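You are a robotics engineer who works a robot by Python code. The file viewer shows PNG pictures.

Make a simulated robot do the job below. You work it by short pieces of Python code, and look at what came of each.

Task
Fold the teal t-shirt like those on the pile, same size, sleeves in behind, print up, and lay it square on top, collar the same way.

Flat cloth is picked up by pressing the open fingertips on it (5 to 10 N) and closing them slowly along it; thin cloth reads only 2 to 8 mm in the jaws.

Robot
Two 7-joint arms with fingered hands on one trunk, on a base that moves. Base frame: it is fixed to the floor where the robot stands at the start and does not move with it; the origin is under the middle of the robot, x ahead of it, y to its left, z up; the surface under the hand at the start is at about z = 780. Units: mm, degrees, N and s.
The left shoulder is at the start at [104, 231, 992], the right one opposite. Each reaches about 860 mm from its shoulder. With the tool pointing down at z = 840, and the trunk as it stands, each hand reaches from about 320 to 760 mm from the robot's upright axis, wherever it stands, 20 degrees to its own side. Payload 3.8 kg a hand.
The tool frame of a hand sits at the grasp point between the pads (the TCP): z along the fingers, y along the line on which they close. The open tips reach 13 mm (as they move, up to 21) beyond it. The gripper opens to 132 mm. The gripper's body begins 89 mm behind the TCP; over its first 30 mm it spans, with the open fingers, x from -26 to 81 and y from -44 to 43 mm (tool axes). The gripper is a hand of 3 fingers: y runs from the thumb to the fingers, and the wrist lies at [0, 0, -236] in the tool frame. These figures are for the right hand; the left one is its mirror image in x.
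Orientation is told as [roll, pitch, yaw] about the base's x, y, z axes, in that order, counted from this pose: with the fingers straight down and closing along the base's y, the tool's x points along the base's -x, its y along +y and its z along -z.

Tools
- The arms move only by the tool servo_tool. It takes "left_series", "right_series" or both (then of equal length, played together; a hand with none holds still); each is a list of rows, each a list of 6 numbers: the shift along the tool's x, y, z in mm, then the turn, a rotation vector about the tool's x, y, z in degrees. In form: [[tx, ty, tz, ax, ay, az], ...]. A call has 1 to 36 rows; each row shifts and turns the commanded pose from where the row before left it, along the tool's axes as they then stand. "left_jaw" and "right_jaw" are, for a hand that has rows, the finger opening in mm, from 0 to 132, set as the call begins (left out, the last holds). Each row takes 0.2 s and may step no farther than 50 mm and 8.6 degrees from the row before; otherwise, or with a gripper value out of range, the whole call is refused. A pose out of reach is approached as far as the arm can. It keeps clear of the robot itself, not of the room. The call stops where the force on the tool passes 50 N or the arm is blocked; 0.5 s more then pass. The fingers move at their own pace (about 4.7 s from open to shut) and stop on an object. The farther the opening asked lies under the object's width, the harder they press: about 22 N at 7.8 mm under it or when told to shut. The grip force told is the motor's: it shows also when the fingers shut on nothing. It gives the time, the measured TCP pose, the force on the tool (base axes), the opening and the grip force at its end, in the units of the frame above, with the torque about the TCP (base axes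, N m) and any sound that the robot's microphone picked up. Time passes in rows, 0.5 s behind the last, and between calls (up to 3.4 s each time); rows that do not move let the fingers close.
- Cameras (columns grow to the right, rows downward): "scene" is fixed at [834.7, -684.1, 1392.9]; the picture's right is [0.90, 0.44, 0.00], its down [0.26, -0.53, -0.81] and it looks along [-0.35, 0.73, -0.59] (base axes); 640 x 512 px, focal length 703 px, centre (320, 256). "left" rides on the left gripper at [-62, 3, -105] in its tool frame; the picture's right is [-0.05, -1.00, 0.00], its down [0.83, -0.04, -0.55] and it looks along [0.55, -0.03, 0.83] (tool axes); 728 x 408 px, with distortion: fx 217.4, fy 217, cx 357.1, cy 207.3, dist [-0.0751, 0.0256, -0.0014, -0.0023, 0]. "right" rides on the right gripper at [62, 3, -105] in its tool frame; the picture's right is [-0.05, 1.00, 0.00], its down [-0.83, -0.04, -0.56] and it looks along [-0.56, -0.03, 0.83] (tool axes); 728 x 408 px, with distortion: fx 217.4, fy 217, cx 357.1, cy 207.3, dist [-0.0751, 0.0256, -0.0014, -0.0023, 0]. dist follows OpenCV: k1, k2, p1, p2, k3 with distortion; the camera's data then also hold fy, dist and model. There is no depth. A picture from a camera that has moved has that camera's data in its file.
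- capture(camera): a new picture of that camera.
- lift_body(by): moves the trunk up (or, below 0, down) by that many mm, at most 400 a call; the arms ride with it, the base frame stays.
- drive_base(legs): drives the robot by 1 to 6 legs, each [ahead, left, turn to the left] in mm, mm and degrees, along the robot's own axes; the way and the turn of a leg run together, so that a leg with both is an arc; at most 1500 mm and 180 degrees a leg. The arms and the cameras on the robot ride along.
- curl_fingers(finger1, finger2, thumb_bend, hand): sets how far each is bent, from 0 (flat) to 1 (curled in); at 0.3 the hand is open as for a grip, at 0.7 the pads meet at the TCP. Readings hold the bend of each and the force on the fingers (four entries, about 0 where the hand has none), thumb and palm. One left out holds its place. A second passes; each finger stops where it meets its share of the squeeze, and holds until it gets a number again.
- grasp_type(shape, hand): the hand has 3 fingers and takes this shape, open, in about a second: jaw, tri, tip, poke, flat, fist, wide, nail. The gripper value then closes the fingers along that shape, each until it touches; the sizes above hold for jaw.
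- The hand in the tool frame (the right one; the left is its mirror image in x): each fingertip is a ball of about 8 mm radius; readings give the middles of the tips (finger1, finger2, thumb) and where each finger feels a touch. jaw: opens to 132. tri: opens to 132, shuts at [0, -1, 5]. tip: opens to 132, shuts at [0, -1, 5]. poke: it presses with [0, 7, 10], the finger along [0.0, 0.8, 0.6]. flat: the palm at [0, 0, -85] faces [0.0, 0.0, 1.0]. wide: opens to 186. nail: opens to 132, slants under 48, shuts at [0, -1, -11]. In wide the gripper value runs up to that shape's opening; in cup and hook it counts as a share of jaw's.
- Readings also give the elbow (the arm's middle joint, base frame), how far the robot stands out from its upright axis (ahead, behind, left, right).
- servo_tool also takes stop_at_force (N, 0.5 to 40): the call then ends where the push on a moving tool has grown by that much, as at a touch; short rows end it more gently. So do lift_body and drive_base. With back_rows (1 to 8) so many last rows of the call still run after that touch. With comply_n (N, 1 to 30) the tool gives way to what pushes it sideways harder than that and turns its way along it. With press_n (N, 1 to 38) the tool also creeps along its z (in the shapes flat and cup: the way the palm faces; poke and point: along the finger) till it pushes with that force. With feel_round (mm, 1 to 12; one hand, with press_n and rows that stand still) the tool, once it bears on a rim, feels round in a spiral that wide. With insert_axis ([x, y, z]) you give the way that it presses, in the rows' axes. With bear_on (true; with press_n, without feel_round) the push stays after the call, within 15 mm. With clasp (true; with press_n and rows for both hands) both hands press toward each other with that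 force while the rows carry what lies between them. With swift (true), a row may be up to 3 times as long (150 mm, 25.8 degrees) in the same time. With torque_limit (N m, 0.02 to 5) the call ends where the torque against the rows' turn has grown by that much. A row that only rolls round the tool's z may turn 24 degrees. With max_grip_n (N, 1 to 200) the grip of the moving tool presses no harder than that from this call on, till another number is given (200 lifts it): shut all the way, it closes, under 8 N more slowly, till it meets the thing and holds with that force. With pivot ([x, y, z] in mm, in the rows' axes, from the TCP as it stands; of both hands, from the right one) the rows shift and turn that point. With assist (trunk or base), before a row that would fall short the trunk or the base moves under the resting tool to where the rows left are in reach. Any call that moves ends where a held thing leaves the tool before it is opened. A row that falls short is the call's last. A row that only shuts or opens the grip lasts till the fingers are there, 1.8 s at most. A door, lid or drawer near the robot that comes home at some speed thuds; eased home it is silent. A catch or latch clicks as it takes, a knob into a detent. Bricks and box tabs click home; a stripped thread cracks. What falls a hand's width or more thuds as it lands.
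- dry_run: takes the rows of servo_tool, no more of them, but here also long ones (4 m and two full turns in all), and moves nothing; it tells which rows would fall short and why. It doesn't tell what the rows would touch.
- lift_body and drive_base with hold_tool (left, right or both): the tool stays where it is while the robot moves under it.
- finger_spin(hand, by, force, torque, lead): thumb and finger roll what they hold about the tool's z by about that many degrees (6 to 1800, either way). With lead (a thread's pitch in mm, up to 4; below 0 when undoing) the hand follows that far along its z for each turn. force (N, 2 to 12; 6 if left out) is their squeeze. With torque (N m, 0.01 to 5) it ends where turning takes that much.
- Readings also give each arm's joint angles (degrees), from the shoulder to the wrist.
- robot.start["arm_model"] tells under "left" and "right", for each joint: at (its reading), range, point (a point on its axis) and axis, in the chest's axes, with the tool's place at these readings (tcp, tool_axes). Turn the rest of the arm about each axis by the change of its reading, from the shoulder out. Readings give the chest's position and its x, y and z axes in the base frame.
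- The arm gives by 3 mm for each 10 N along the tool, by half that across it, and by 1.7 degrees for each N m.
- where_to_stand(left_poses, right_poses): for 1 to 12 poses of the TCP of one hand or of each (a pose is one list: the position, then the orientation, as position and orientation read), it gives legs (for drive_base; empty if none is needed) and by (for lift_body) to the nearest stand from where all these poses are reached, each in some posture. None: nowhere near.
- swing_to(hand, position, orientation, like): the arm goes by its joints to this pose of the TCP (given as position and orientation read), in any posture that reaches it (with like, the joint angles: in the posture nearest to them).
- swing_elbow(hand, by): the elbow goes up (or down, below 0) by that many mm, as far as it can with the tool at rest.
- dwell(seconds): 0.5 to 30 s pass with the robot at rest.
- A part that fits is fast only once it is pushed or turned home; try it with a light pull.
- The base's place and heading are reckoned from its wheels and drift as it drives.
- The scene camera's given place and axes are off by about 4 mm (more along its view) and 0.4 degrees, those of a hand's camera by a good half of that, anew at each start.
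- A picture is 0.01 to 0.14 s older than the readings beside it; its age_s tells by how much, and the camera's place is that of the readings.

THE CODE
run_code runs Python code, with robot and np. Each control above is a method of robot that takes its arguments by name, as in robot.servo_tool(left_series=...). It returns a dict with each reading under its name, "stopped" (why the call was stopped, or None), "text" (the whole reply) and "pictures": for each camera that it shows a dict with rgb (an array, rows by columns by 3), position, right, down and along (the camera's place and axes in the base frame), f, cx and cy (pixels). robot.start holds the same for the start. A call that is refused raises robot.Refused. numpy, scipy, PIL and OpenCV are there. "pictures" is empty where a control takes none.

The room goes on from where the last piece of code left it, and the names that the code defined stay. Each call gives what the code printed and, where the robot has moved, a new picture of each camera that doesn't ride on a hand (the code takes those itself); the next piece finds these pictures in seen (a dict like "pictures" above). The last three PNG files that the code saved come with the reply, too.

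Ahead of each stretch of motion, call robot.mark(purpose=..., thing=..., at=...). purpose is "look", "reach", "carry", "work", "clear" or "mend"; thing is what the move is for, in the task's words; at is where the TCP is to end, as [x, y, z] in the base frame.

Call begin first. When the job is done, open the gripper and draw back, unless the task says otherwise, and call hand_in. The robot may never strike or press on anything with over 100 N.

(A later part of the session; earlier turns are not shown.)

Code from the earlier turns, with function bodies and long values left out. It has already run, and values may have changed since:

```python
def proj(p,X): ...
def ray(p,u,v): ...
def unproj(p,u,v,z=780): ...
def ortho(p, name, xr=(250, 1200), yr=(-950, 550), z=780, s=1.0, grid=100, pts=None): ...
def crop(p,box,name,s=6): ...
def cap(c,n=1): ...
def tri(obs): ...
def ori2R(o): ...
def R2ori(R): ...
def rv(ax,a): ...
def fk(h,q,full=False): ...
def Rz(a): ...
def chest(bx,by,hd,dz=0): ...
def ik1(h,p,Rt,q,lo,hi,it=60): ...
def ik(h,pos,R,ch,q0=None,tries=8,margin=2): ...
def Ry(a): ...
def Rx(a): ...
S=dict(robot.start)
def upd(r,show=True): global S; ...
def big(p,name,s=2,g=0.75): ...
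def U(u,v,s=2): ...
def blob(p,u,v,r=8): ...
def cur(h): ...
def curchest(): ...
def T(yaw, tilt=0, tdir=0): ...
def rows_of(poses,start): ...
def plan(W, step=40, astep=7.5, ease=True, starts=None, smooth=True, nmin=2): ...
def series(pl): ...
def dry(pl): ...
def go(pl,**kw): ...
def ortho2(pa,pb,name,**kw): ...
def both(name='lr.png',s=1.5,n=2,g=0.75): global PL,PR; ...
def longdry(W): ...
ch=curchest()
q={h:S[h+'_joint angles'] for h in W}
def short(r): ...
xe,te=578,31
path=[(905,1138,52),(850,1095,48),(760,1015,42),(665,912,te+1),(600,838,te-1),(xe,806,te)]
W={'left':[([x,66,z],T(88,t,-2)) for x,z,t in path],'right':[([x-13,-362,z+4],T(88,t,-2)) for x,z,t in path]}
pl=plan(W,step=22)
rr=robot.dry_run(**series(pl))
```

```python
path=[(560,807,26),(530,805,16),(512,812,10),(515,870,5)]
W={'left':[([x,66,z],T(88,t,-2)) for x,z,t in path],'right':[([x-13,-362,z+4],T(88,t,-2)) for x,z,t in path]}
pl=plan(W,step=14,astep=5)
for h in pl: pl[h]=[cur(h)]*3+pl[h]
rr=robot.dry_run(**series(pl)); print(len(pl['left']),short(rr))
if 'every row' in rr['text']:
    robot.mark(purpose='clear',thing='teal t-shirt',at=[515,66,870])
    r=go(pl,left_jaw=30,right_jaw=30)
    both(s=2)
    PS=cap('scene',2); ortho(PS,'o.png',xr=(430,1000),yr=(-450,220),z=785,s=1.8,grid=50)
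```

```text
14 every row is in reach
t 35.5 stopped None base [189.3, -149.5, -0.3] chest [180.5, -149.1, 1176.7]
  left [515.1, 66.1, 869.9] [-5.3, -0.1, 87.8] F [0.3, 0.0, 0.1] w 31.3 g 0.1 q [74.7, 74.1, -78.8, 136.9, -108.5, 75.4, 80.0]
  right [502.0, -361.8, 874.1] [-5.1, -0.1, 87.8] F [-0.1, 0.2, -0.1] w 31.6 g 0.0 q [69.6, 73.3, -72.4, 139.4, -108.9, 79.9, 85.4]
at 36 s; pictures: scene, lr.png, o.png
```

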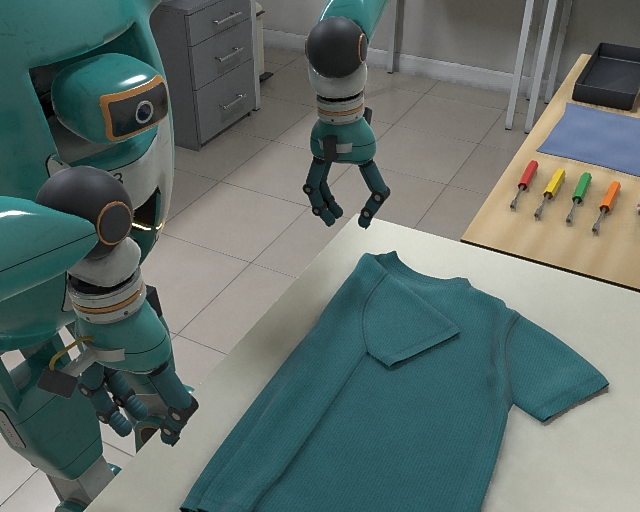

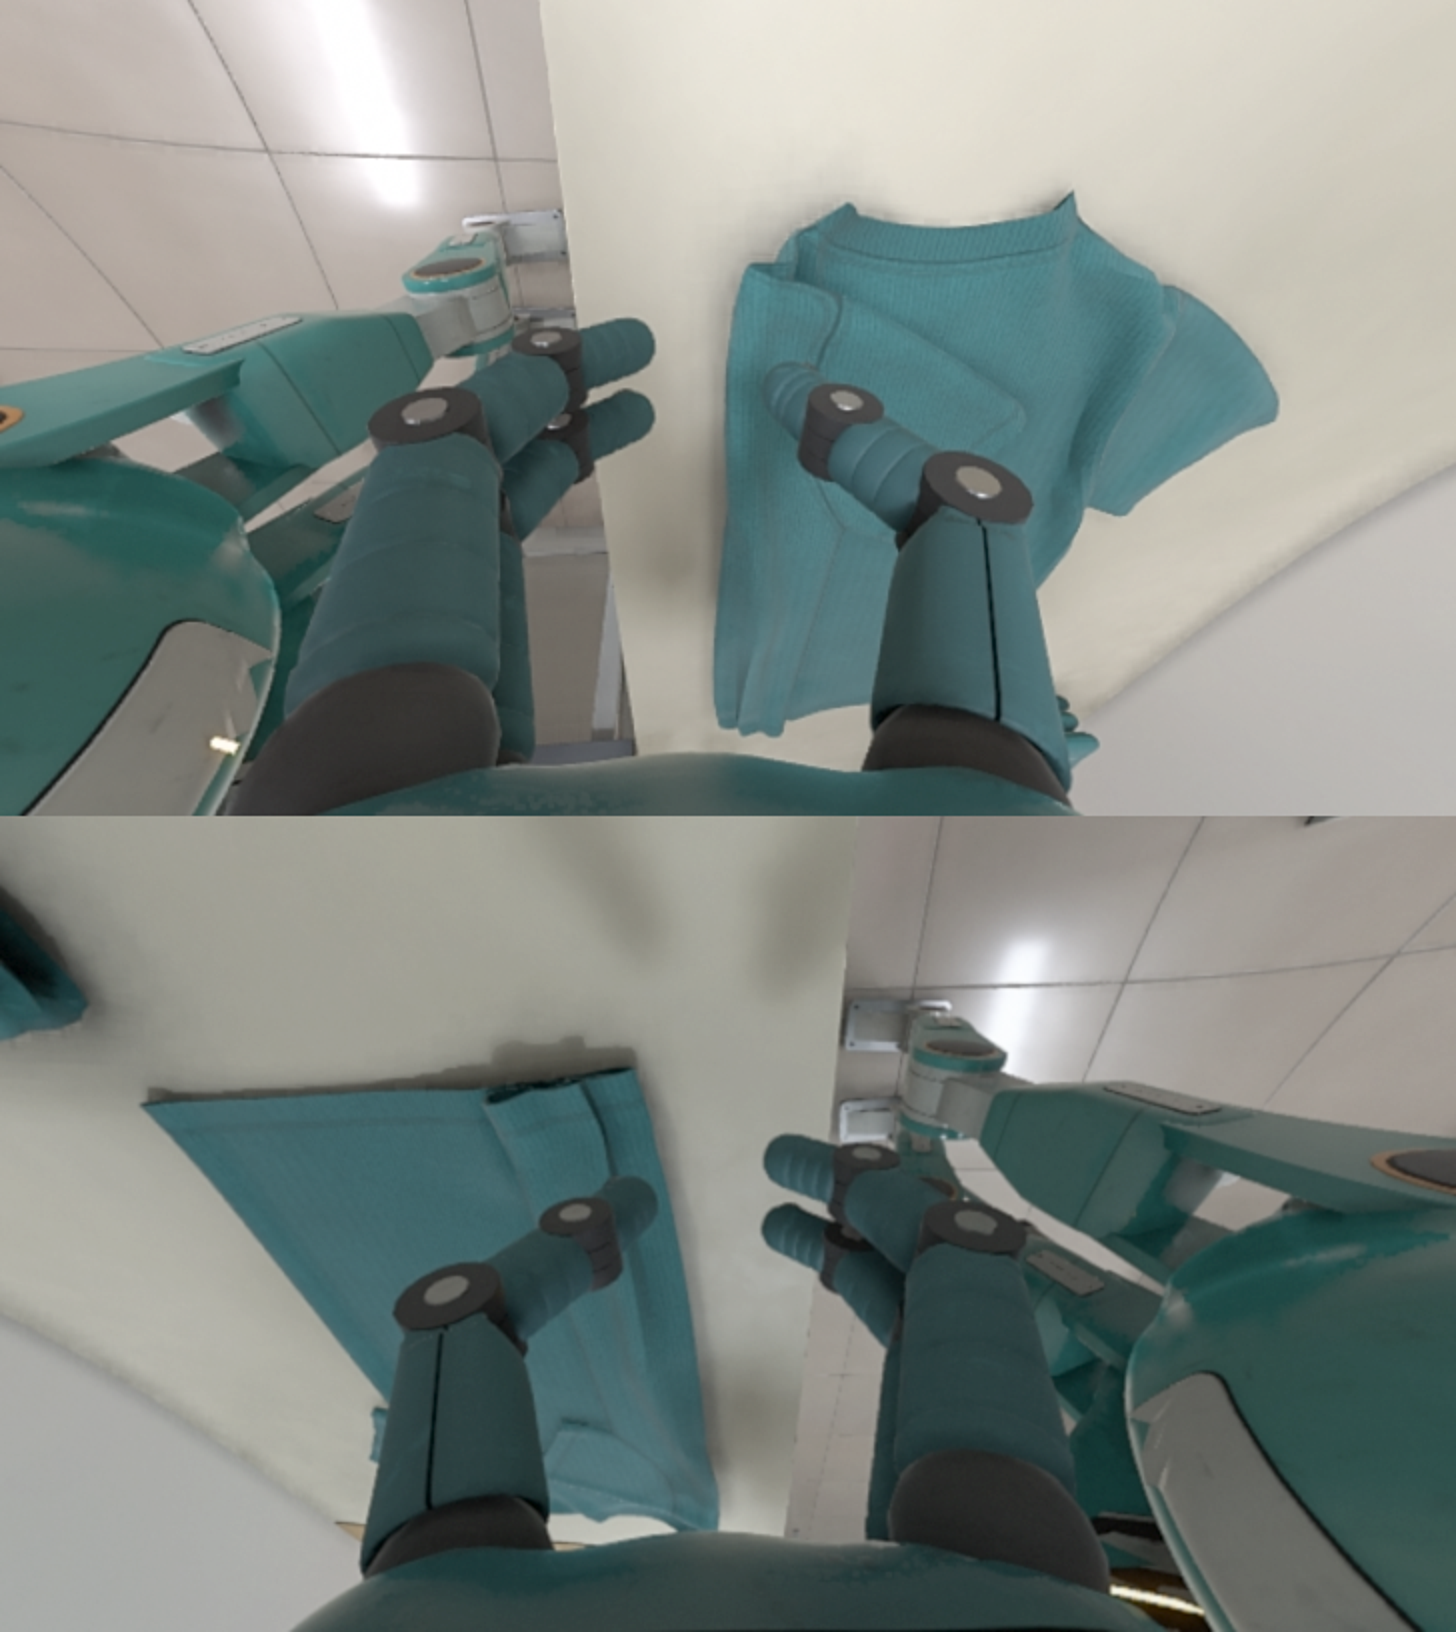

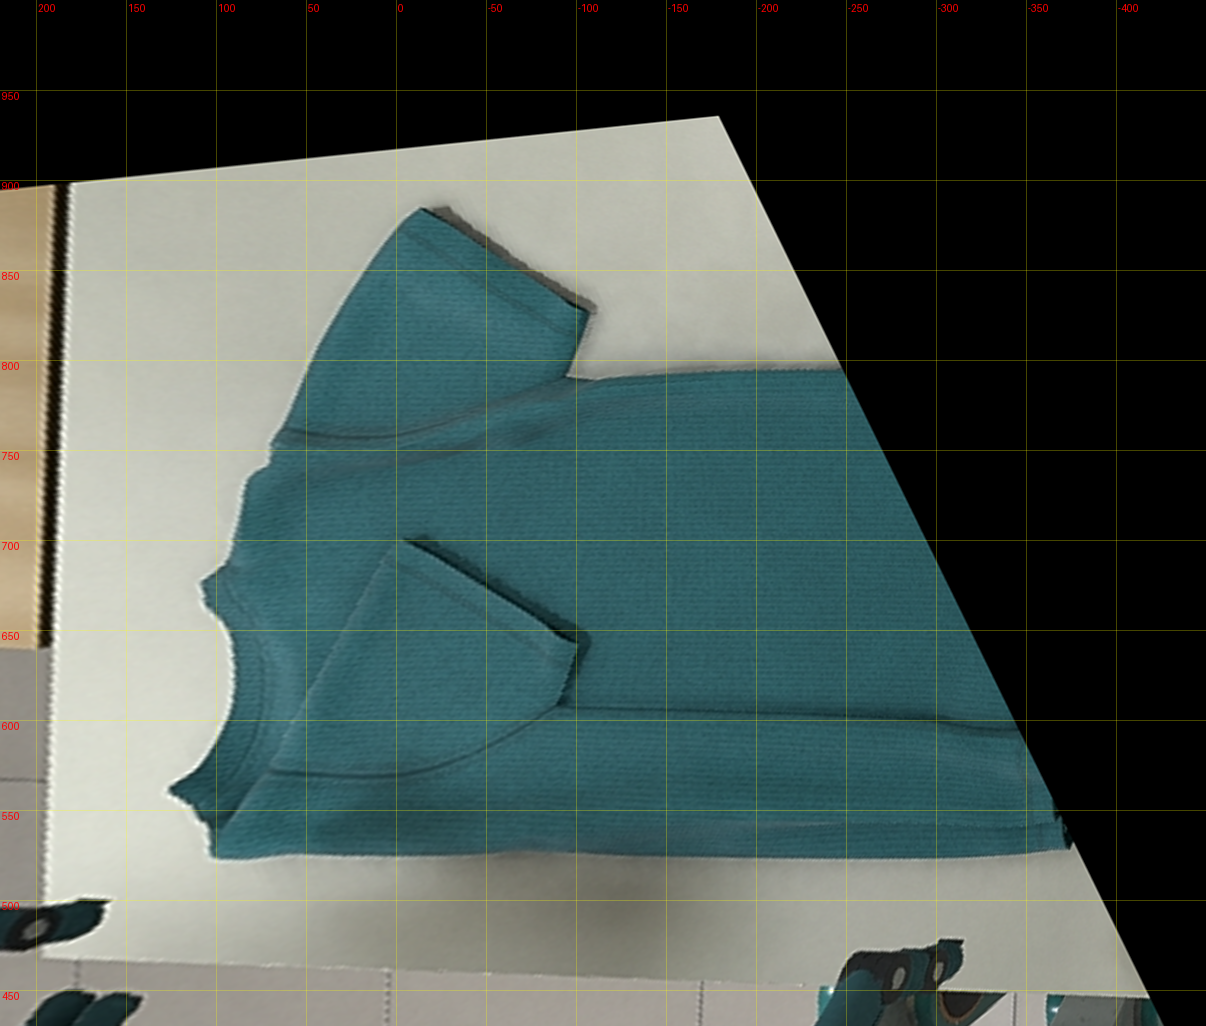

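```python
PL=cap('left',4);PR=cap('right',4)
ortho2(PL,PR,'o.png',xr=(480,930),yr=(-450,170),z=786,s=2,grid=50)
crop(PR,(220,100,350,230),'c1.png',8)
```

```text
at 36 s; pictures: o.png, c1.png
```

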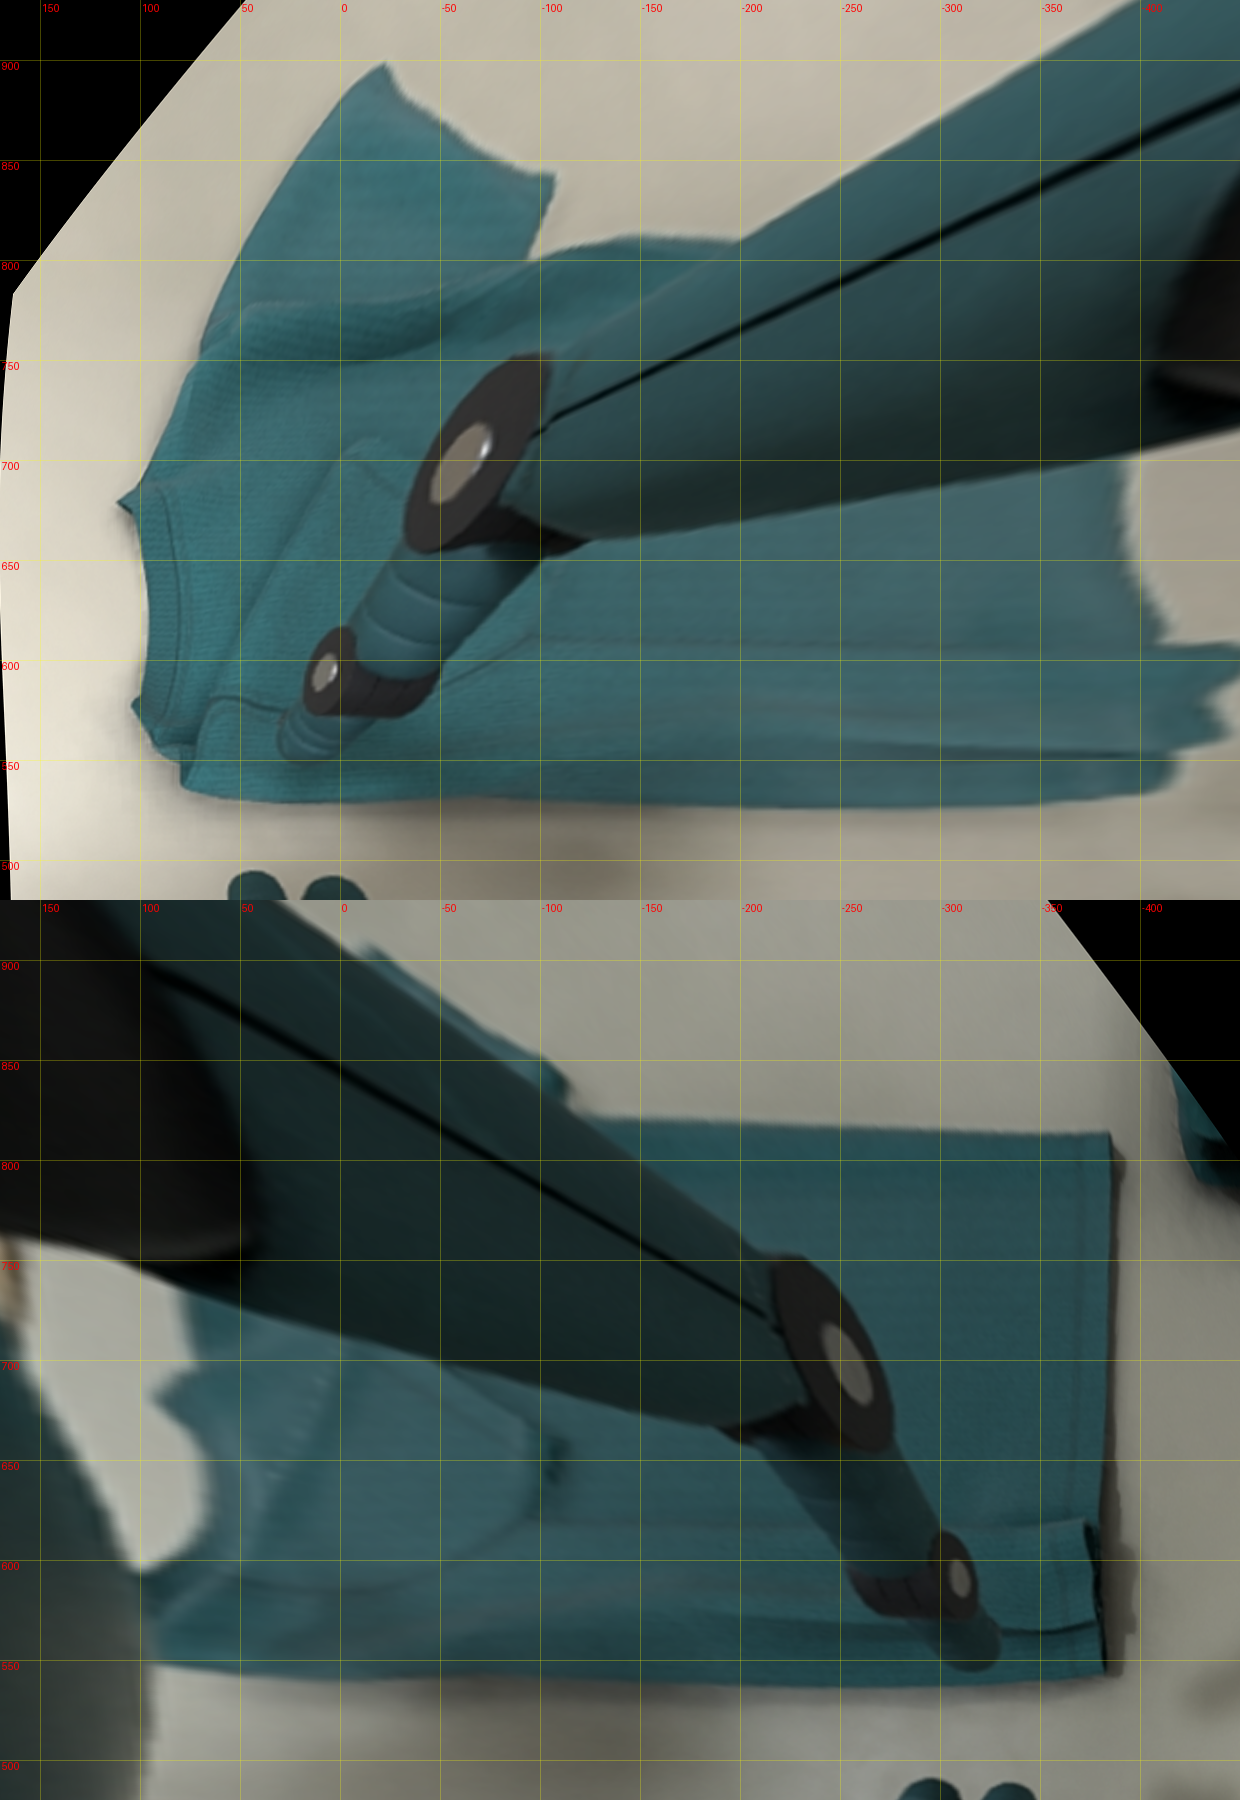

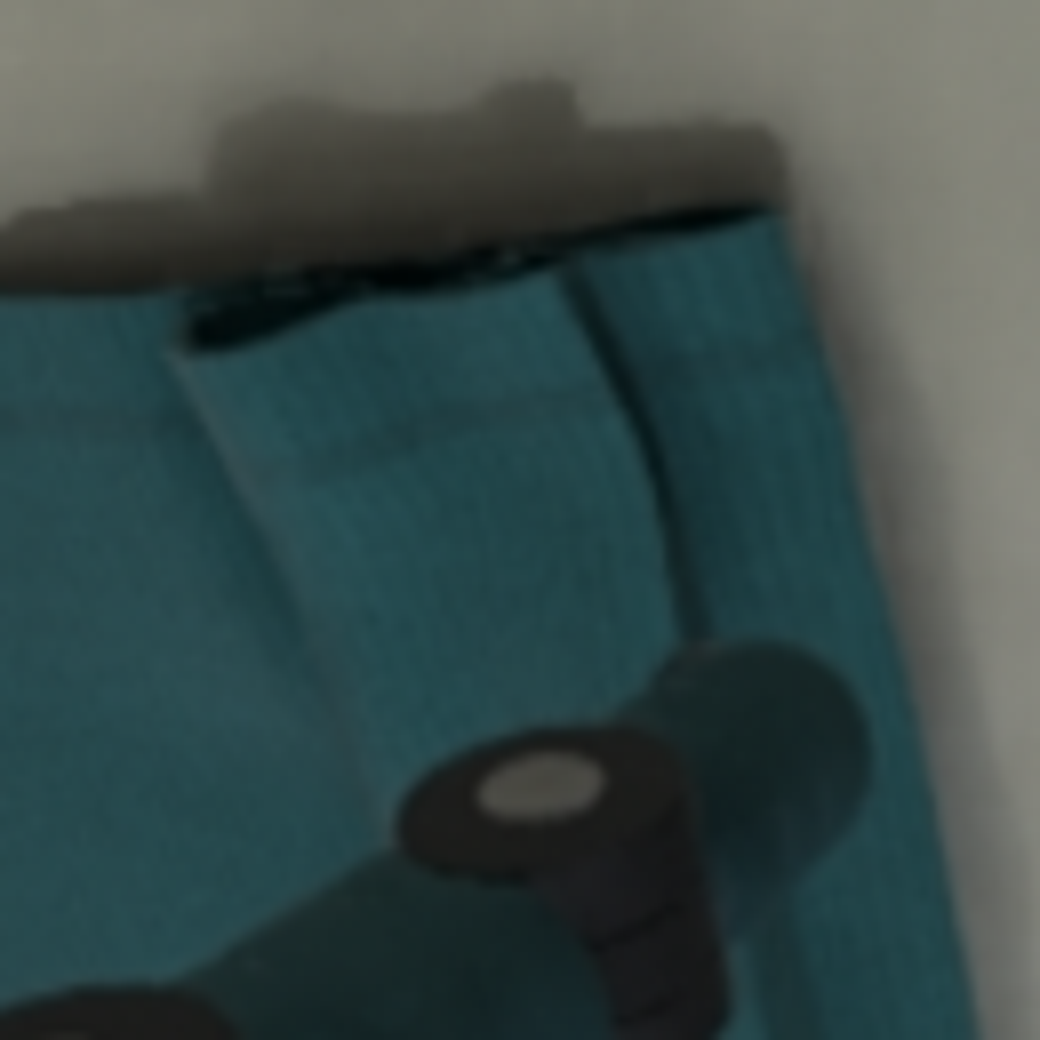

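```python
def chest2(bx,by,hd,lift):
    f=lift/200.; pitch=34.1+(9.65-34.1)*f; x=60.3+(-8-60.3)*f+8*4*f*(1-f)*0.5
    return np.array([bx,by,0])+Rz(hd)@np.array([x,0,976.4+lift]),Rz(hd)@Ry(pitch)
def sh(h,ch):
    return ch[0]+ch[1]@np.array([27.8,231.3 if h=='left' else -231.3,37.5])
def wd(h,p,R,ch): return np.linalg.norm(np.array(p)-236*R[:,2]-sh(h,ch))
job2=[('left',[856,-28,796],T(90)),('left',[630,-28,812],T(90,20,0)),('left',[580,-28,812],T(90,5,0)),('right',[777,-360,800],T(90)),('right',[720,-360,810],T(90,25,0))]
job3=[('left',[712,55,798],T(0)),('right',[555,60,800],T(0)),('left',[712,-140,1000],T(0)),('right',[555,-140,1000],T(0)),('left',[712,-340,815],T(0)),('right',[555,-340,815],T(0)),('left',[712,-385,815],T(0)),('right',[555,-385,815],T(0))]
job5=[('left',[945,-660,1070],T(0,55,-90)),('right',[790,-660,1070],T(0,55,-90)),('left',[945,-440,860],T(0,30,-90)),('right',[790,-440,860],T(0,30,-90)),('left',[945,-380,860],T(0,10,-90)),('right',[790,-380,860],T(0,10,-90))]
def rng_(job,ch):
    d=[wd(h,p,R,ch) for h,p,R in job]; return min(d),max(d)
for name,job in [('2',job2),('3',job3),('2+3',job2+job3),('5',job5)]:
    res=[]
    for lift in [0,50,100,150,200]:
        best=None
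        for bx in range(100,291,10):
            for by in range(-280,101,20):
                for hd in range(-45,16,5):
                    lo,hi=rng_(job,chest2(bx,by,hd,lift)); m=min(lo-270,615-hi)
                    if best is None or m>best[0]: best=(round(m),bx,by,hd,lift,round(lo),round(hi))
        print(name,best)
```

```text
2 (78, 270, 100, -15, 0, 348, 536)
2 (78, 290, 100, -15, 50, 348, 534)
2 (72, 290, 80, -15, 100, 346, 543)
2 (64, 290, 40, -15, 150, 340, 551)
2 (54, 290, -20, -15, 200, 333, 561)
3 (58, 210, -120, -20, 0, 328, 555)
3 (58, 220, -140, -20, 50, 330, 557)
3 (61, 240, -140, -20, 100, 332, 554)
3 (58, 270, -140, -20, 150, 335, 557)
3 (56, 290, -120, -30, 200, 334, 559)
2+3 (14, 160, -220, 0, 0, 291, 601)
2+3 (14, 180, -220, 0, 50, 284, 595)
2+3 (19, 200, -220, 0, 100, 290, 596)
2+3 (20, 240, -220, 0, 150, 290, 589)
2+3 (24, 290, -220, 0, 200, 294, 590)
5 (24, 290, -280, -35, 0, 475, 591)
5 (26, 290, -260, -35, 50, 493, 589)
5 (15, 290, -260, -35, 100, 512, 600)
5 (-2, 290, -280, -30, 150, 550, 617)
5 (-23, 290, -280, -30, 200, 584, 638)
at 36 s; pictures: none, as the robot has not moved
```

```python
def onY(p,u,v,y):
    d=ray(p,u,v); return (p['position']+d*(y-p['position'][1])/d[1]).round()
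print([onY(PL,*U(u,v),-130).tolist() for u,v in [(278,620),(240,515),(160,470),(430,370),(235,760)]])
print([onY(PR,*U(u,v-816),-170).tolist() for u,v in [(1127,1370),(1170,1270),(1250,1215),(985,1110),(1140,1480)]])
print('table edge',[unproj(PR,*U(u,v-816),784).round().tolist() for u,v in [(845,950),(820,1250),(790,1500)]],[unproj(PL,*U(u,v),781).round().tolist() for u,v in [(555,150),(600,520),(632,720)]])
for job in (job2,job3):
    ch=chest2(275,-205,0,200)
    for h,p,R in job:
        e,q=ik(h,p,R,ch,q0=S[h+'_joint angles']); print(h,p,round(e,1),round(wd(h,p,R,ch)),q.round())
```

```text
[[246.0, -130.0, 805.0], [148.0, -130.0, 708.0], [34.0, -130.0, 645.0], [190.0, -130.0, 461.0], [281.0, -130.0, 878.0]]
[[249.0, -170.0, 780.0], [148.0, -170.0, 678.0], [21.0, -170.0, 597.0], [132.0, -170.0, 268.0], [290.0, -170.0, 852.0]]
table edge [[455.0, -420.0, 784.0], [459.0, -279.0, 784.0], [472.0, 18.0, 784.0]] [[462.0, 122.0, 781.0], [453.0, -77.0, 781.0], [443.0, -383.0, 781.0]]
left [856, -28, 796] 0.0 585 [ 81.  37. -79.  58. -93.  74.  38.]
left [630, -28, 812] 0.0 309 [  68.   62.  -85.  136. -139.   78.   96.]
left [580, -28, 812] 0.1 310 [  70.   63.  -84.  135. -120.   77.   91.]
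right [777, -360, 800] 0.0 512 [  76.   45.  -75.   85. -102.   77.   56.]
right [720, -360, 810] 0.0 377 [  67.   55.  -78.  120. -139.   76.   87.]
left [712, 55, 798] 0.0 448 [ 77.  66. -88. 103. -98.  65. -34.]
right [555, 60, 800] 18.5 584 [ 124.  -21. -119.   58.  -41.   49.  170.]
left [712, -140, 1000] 0.0 444 [ 99.  46. -73. 101. -83.  90. -14.]
right [555, -140, 1000] 0.0 391 [ 155.   19. -120.  113.  -32.   39.  167.]
left [712, -340, 815] 0.0 573 [ 92.   5. -84.  61. -96.  77. -15.]
right [555, -340, 815] 0.0 314 [  40.   40.  -47.  133. -127.  111.  169.]
left [712, -385, 815] 0.0 603 [ 94.  -6. -83.  45. -94.  77. -20.]
right [555, -385, 815] 0.2 304 [  44.   56.  -54.  136. -120.   98.  170.]
at 36 s; pictures: none, as the robot has not moved
```

```python
def margin(job,ch,verbose=False):
    worst=1e9;qs={h:S[h+'_joint angles'] for h in ['left','right']}
    for h,p,R in job:
        ok=-1
        for m in (20,12,6,1):
            e,q=ik(h,p,R,ch,q0=qs[h],tries=2,margin=m)
            if e<1: ok=m;qs[h]=q;break
        if verbose: print(h,p,ok,round(wd(h,p,R,ch)),q.round())
        worst=min(worst,ok)
    return worst
job4=[('left',[712,-140,800],T(0)),('right',[555,-140,800],T(0))]
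for b in [(290,-120,-20),(290,-160,-15),(290,-160,-20),(270,-160,-15),(270,-200,-10),(290,-200,-10),(300,-140,-25),(260,-180,-15)]:
    ch=chest2(*b,200); print(b,margin(job2,ch),margin(job3+job4,ch),np.round(rng_(job2,ch)),np.round(rng_(job3,ch)))
```

```text
(290, -120, -20) -1 -1 [259. 569.] [357. 592.]
(290, -160, -15) -1 -1 [260. 551.] [339. 578.]
(290, -160, -20) -1 -1 [244. 569.] [357. 576.]
(270, -160, -15) 1 -1 [274. 570.] [357. 590.]
(270, -200, -10) 1 -1 [281. 554.] [342. 602.]
(290, -200, -10) -1 -1 [265. 536.] [325. 592.]
(300, -140, -25) -1 -1 [230. 578.] [339. 561.]
(260, -180, -15) 1 -1 [276. 581.] [367. 600.]
at 36 s; pictures: none, as the robot has not moved
```

```python
def j3(near,far,yn,yf):
    return [(far,[712,55,798],T(yf)),(near,[555,60,800],T(yn)),(far,[712,-140,1000],T(yf)),(near,[555,-140,1000],T(yn)),(far,[712,-340,815],T(yf)),(near,[555,-340,815],T(yn)),(far,[712,-385,815],T(yf)),(near,[555,-385,815],T(yn)),(far,[712,-140,800],T(yf)),(near,[555,-140,800],T(yn))]
for b in [(250,-150,0),(250,-150,-10),(250,-100,-15),(250,-190,0),(280,-100,-20),(280,-50,-30),(240,-150,10)]:
    ch=chest2(*b,200); print(b,'s2',margin(job2,ch),'R near yaw0',margin(j3('right','left',0,0),ch),'R near yaw180',margin(j3('right','left',180,0),ch),'L near',margin(j3('left','right',180,180),ch),margin(j3('left','right',0,180),ch))
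margin(j3('right','left',180,0),chest2(250,-150,-10,200),True)
margin(j3('right','left',0,0),chest2(280,-50,-30,200),True)
```

```text
(250, -150, 0) s2 12 R near yaw0 -1 R near yaw180 -1 L near -1 -1
(250, -150, -10) s2 6 R near yaw0 -1 R near yaw180 1 L near -1 -1
(250, -100, -15) s2 6 R near yaw0 -1 R near yaw180 -1 L near -1 -1
(250, -190, 0) s2 12 R near yaw0 -1 R near yaw180 1 L near -1 -1
(280, -100, -20) s2 1 R near yaw0 1 R near yaw180 6 L near -1 -1
(280, -50, -30) s2 1 R near yaw0 1 R near yaw180 6 L near -1 -1
(240, -150, 10) s2 -1 R near yaw0 -1 R near yaw180 -1 L near -1 -1
left [712, 55, 798] 20 434 [ 75.  70. -88. 107. -99.  64. -25.]
right [555, 60, 800] 1 572 [  92.  -18.  -84.   60. -102.   79.   -3.]
left [712, -140, 1000] 20 451 [100.  50. -77. 100. -81.  88.  -9.]
right [555, -140, 1000] 20 402 [102.  25. -69. 111. -85.  93.   7.]
left [712, -340, 815] 20 594 [ 93.   5. -85.  51. -92.  76. -15.]
right [555, -340, 815] 20 359 [  67.   53.  -73.  124. -112.   84.  -15.]
left [712, -385, 815] 12 626 [ 95.  -9. -83.  26. -90.  77. -26.]
right [555, -385, 815] 20 357 [  50.   54.  -53.  124. -116.   95.  -27.]
left [712, -140, 800] 20 482 [ 85.  41. -89.  93. -98.  70.  -9.]
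right [555, -140, 800] 20 437 [  73.   17.  -76.  104. -117.   92.   -0.]
left [712, 55, 798] 12 352 [  69.   83.  -89.  127. -109.   61.    4.]
right [555, 60, 800] 1 520 [  73.  -18.  -77.   79. -124.   96.  167.]
left [712, -140, 1000] 20 405 [ 98.  60. -75. 111. -81.  87.  12.]
right [555, -140, 1000] 20 389 [ 144.   26. -110.  114.  -51.   48.  151.]
left [712, -340, 815] 20 583 [ 90.  16. -84.  58. -93.  76.   0.]
right [555, -340, 815] 20 408 [ 113.   41. -126.  112.  -87.   40.  146.]
left [712, -385, 815] 20 620 [ 92.   3. -82.  34. -91.  77. -10.]
right [555, -385, 815] 20 419 [ 112.   46. -127.  110.  -85.   41.  137.]
left [712, -140, 800] 20 440 [  82.   51.  -89.  105. -102.   70.   14.]
right [555, -140, 800] 12 425 [  63.   14.  -69.  107. -124.  102.  157.]
at 36 s; pictures: none, as the robot has not moved
```

```python
def wts(job):
    kw={}
    for h,p,R in job: kw.setdefault(h+'_poses',[]).append([float(v) for v in [*p,*R2ori(R)]])
    r=robot.where_to_stand(**kw); return r['text'].replace('\n',' ')
print('2',wts(job2))
print('3',wts(j3('right','left',0,0)))
print('3b',wts(j3('right','left',180,0)))
print('2+3',wts(job2+j3('right','left',0,0)))
print('2+3b',wts(job2+j3('right','left',180,0)))
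print('5',wts(job5))
for b in [(290,-70,-22),(290,-40,-25),(280,-70,-20),(300,-20,-28),(280,0,-35),(260,20,-40)]:
    ch=chest2(*b,200); print(b,'s2',margin(job2,ch),np.round(rng_(job2,ch)),'R near yaw0',margin(j3('right','left',0,0),ch),'R near yaw180',margin(j3('right','left',180,0),ch),np.round(rng_(job3,ch)))
```

```text
2 legs: [[75.0, 0.0, 0.0]] by: -200.0
3 legs: [[75.0, 0.0, 0.0], [0.0, 0.0, -15.0]] by: -100.0
3b legs: None by: None
2+3 legs: None by: None
2+3b legs: None by: None
5 legs: None by: None
(290, -70, -22) s2 1 [279. 580.] R near yaw0 1 R near yaw180 6 [363. 626.]
(290, -40, -25) s2 1 [288. 596.] R near yaw0 -1 R near yaw180 -1 [361. 641.]
(280, -70, -20) s2 6 [291. 582.] R near yaw0 -1 R near yaw180 -1 [366. 638.]
(300, -20, -28) s2 1 [287. 602.] R near yaw0 -1 R near yaw180 -1 [351. 644.]
(280, 0, -35) s2 -1 [288. 652.] R near yaw0 -1 R near yaw180 -1 [350. 645.]
(260, 20, -40) s2 -1 [295. 694.] R near yaw0 -1 R near yaw180 -1 [356. 652.]
at 36 s; pictures: scene
```

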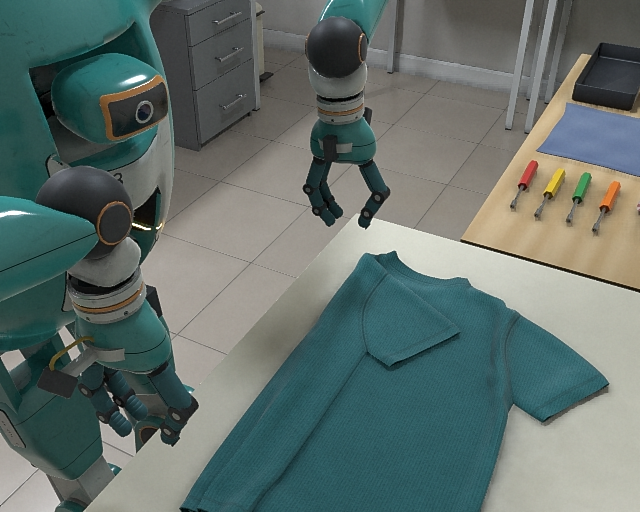

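```python
for i in range(0,6,2): print(job5[i][1],wts(job5[i:i+2]),'| L',wts(job5[i:i+1]),'| R',wts(job5[i+1:i+2]))
print(wts([('right',[600,-900,900],T(0))]), wts([('right',[600,-800,900],T(0))]), wts([('right',[400,-950,900],T(0))]))
for t,d in [(55,-45),(70,-60),(70,-45),(60,-60),(45,-45)]:
    print(t,d,wts([('left',[945,-660,1070],T(0,t,d)),('right',[790,-660,1070],T(0,t,d))]))
```

```text
[945, -660, 1070] legs: None by: None | L legs: [[75.0, -75.0, 0.0], [0.0, 0.0, -90.0]] by: 0.0 | R legs: [[75.0, 0.0, 0.0]] by: 0.0
[945, -440, 860] legs: [[150.0, 0.0, 0.0], [0.0, 0.0, -30.0]] by: -100.0 | L legs: [[75.0, 0.0, 0.0], [0.0, 0.0, -60.0]] by: -100.0 | R legs: [[75.0, 0.0, 0.0]] by: -100.0
[945, -380, 860] legs: [[150.0, 0.0, 0.0], [0.0, 0.0, -30.0]] by: -100.0 | L legs: [[75.0, 0.0, 0.0], [0.0, 0.0, -60.0]] by: -100.0 | R legs: [[75.0, 0.0, 0.0]] by: -100.0
legs: [[75.0, -75.0, 0.0]] by: -100.0 legs: [[75.0, -75.0, 0.0]] by: 0.0 legs: [[75.0, -75.0, 0.0]] by: 0.0
55 -45 legs: [[150.0, 0.0, 0.0], [0.0, 0.0, -60.0]] by: -100.0
70 -60 legs: [[150.0, 0.0, 0.0], [0.0, 0.0, -60.0]] by: -100.0
70 -45 legs: [[150.0, 0.0, 0.0], [0.0, 0.0, -60.0]] by: -100.0
60 -60 legs: [[150.0, 0.0, 0.0], [0.0, 0.0, -60.0]] by: -100.0
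45 -45 legs: [[150.0, 0.0, 0.0], [0.0, 0.0, -60.0]] by: -100.0
at 36 s; pictures: scene
```

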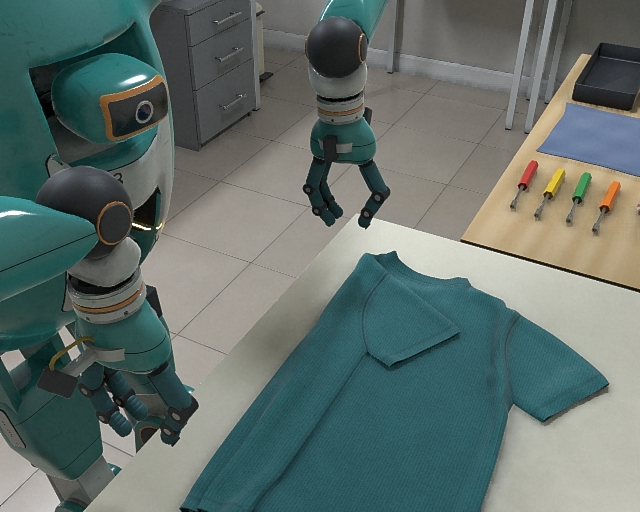

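```python
for b in [(255,-140,-12),(240,-120,-15),(260,-110,-15),(240,-90,-20),(220,-110,-15),(260,-90,-20)]:
    ch=chest2(*b,100); print(b,'s2',margin(job2,ch),np.round(rng_(job2,ch)),'R near yaw0',margin(j3('right','left',0,0),ch),'R near yaw180',margin(j3('right','left',180,0),ch),np.round(rng_(job3,ch)))
margin(job2,chest2(240,-100,-15,100),True);margin(j3('right','left',0,0),chest2(240,-100,-15,100),True)
```

```text
(255, -140, -12) s2 -1 [215. 506.] R near yaw0 -1 R near yaw180 6 [284. 572.]
(240, -120, -15) s2 -1 [225. 533.] R near yaw0 -1 R near yaw180 12 [312. 585.]
(260, -110, -15) s2 -1 [214. 514.] R near yaw0 -1 R near yaw180 6 [292. 582.]
(240, -90, -20) s2 -1 [221. 555.] R near yaw0 1 R near yaw180 12 [332. 590.]
(220, -110, -15) s2 -1 [246. 553.] R near yaw0 1 R near yaw180 12 [331. 605.]
(260, -90, -20) s2 -1 [207. 535.] R near yaw0 -1 R near yaw180 12 [313. 579.]
left [856, -28, 796] 20 511 [ 94.  59. -71.  83. -92.  84.  60.]
left [630, -28, 812] -1 235 [  69.   54.  -49.  143. -122.  114.  105.]
left [580, -28, 812] -1 240 [  66.   52.  -42.  143. -106.  114.  108.]
right [777, -360, 800] 20 534 [ 97.  43. -68.  75. -97.  89.  38.]
right [720, -360, 810] 20 381 [  88.   61.  -68.  117. -120.   75.   64.]
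left [712, 55, 798] 20 355 [ 83.  83. -67. 123. -93.  80. -15.]
right [555, 60, 800] -1 510 [  86.  -18.  -54.   78. -132.  114.  171.]
left [712, -140, 1000] 20 444 [125.  56. -75. 100. -70.  95.  -2.]
right [555, -140, 1000] 6 392 [ 157.   40. -100.  113.  -47.   67.  166.]
left [712, -340, 815] 20 565 [115.  16. -85.  62. -83.  81.  -5.]
right [555, -340, 815] 12 311 [ 146.   56. -135.  132.  -80.   41.  160.]
left [712, -385, 815] 20 601 [117.   5. -84.  44. -82.  83. -12.]
right [555, -385, 815] 12 314 [ 143.   66. -135.  131.  -82.   46.  152.]
left [712, -140, 800] 20 428 [109.  52. -88. 106. -88.  75.   2.]
right [555, -140, 800] 6 373 [ 158.   14. -129.  117.  -49.   26.  166.]
at 36 s; pictures: none, as the robot has not moved
```

```python
job2=[('left',[856,-28,796],T(90)),('left',[740,-28,930],T(90,10,0)),('left',[630,-28,812],T(90,12,0)),('left',[585,-28,812],T(90,0,0)),('right',[777,-360,800],T(90)),('right',[720,-360,810],T(90,25,0))]
for lift in (0,50,80):
    ch=chest2(189,-150,0,lift); print(lift,margin(job2,ch,lift==50),np.round(rng_(job2,ch)))
    for b in [(189,-150,-20),(210,-100,-22),(230,-70,-30),(230,-100,-30)]:
        ch=chest2(*b,lift); print('  ',b,'yaw0',margin(j3('right','left',0,0),ch),'yaw180',margin(j3('right','left',180,0),ch),np.round(rng_(job3,ch)))
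```

```text
0 12 [312. 575.]
   (189, -150, -20) yaw0 6 yaw180 6 [349. 580.]
   (210, -100, -22) yaw0 -1 yaw180 12 [322. 563.]
   (230, -70, -30) yaw0 -1 yaw180 -1 [280. 542.]
   (230, -100, -30) yaw0 -1 yaw180 -1 [279. 543.]
left [856, -28, 796] 20 589 [112.  38. -70.  51. -94.  92.  38.]
left [740, -28, 930] 20 451 [122.  60. -70.  98. -85.  95.  66.]
left [630, -28, 812] 12 323 [111.  65. -75. 129. -98.  86.  90.]
left [585, -28, 812] 12 326 [111.  65. -73. 128. -85.  87.  88.]
right [777, -360, 800] 20 500 [101.  60. -62.  85. -93.  94.  47.]
right [720, -360, 810] 20 344 [  78.   68.  -40.  124. -119.   94.   66.]
50 12 [323. 589.]
   (189, -150, -20) yaw0 1 yaw180 1 [362. 584.]
   (210, -100, -22) yaw0 1 yaw180 12 [335. 573.]
   (230, -70, -30) yaw0 -1 yaw180 -1 [292. 553.]
   (230, -100, -30) yaw0 -1 yaw180 -1 [290. 544.]
80 12 [335. 601.]
   (189, -150, -20) yaw0 1 yaw180 1 [373. 589.]
   (210, -100, -22) yaw0 1 yaw180 12 [348. 583.]
   (230, -70, -30) yaw0 1 yaw180 6 [305. 563.]
   (230, -100, -30) yaw0 -1 yaw180 1 [303. 548.]
at 36 s; pictures: none, as the robot has not moved
```

```python
robot.mark(purpose='reach',thing='teal t-shirt',at=[856,-28,800])
pl=plan({'left':[([770,-25,870],T(90))],'right':[([772,-360,865],T(90))]})
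rr=robot.dry_run(**series(pl)); print(len(pl['left']),short(rr))
if 'every row' in rr['text']:
    go(pl,left_jaw=35,right_jaw=35)
    upd(robot.lift_body(by=-160,hold_tool='both')); print(S['chest axes'])
    both(s=2,n=3)
    ortho2(PL,PR,'o.png',xr=(500,930),yr=(-450,170),z=786,s=2,grid=50)
```

```text
9 every row is in reach
t 37.9 stopped None base [189.3, -149.5, -0.3] chest [180.9, -149.1, 1176.2]
  left [769.8, -24.6, 869.2] [0.2, 0.2, 90.2] F [0.0, 0.1, 0.2] w 36.0 g 0.1 q [87.7, 35.3, -76.4, 61.4, -92.0, 81.5, 44.1]
  right [772.2, -359.8, 865.3] [0.0, 0.0, 90.3] F [0.1, 0.3, 0.2] w 35.3 g 0.0 q [81.9, 44.0, -70.5, 64.3, -95.2, 83.1, 36.3]
t 40.9 stopped None base [189.3, -149.5, -0.3] chest [243.3, -149.0, 1012.5]
  left [770.3, -24.4, 871.0] [0.1, 0.1, 90.1] F [0.0, 0.0, -0.1] w 36.0 g 0.0 q [117.9, 53.9, -64.8, 84.2, -86.2, 100.9, 57.7]
  right [772.1, -359.5, 866.5] [-0.2, 0.0, 90.1] F [0.1, 0.2, -0.1] w 35.3 g 0.1 q [111.4, 63.6, -59.2, 87.3, -87.9, 102.5, 49.3]
[[0.85, -0.0016, -0.5268], [0.0019, 1.0, 0.0], [0.5268, -0.001, 0.85]]
at 41 s; pictures: scene, lr.png, o.png
```

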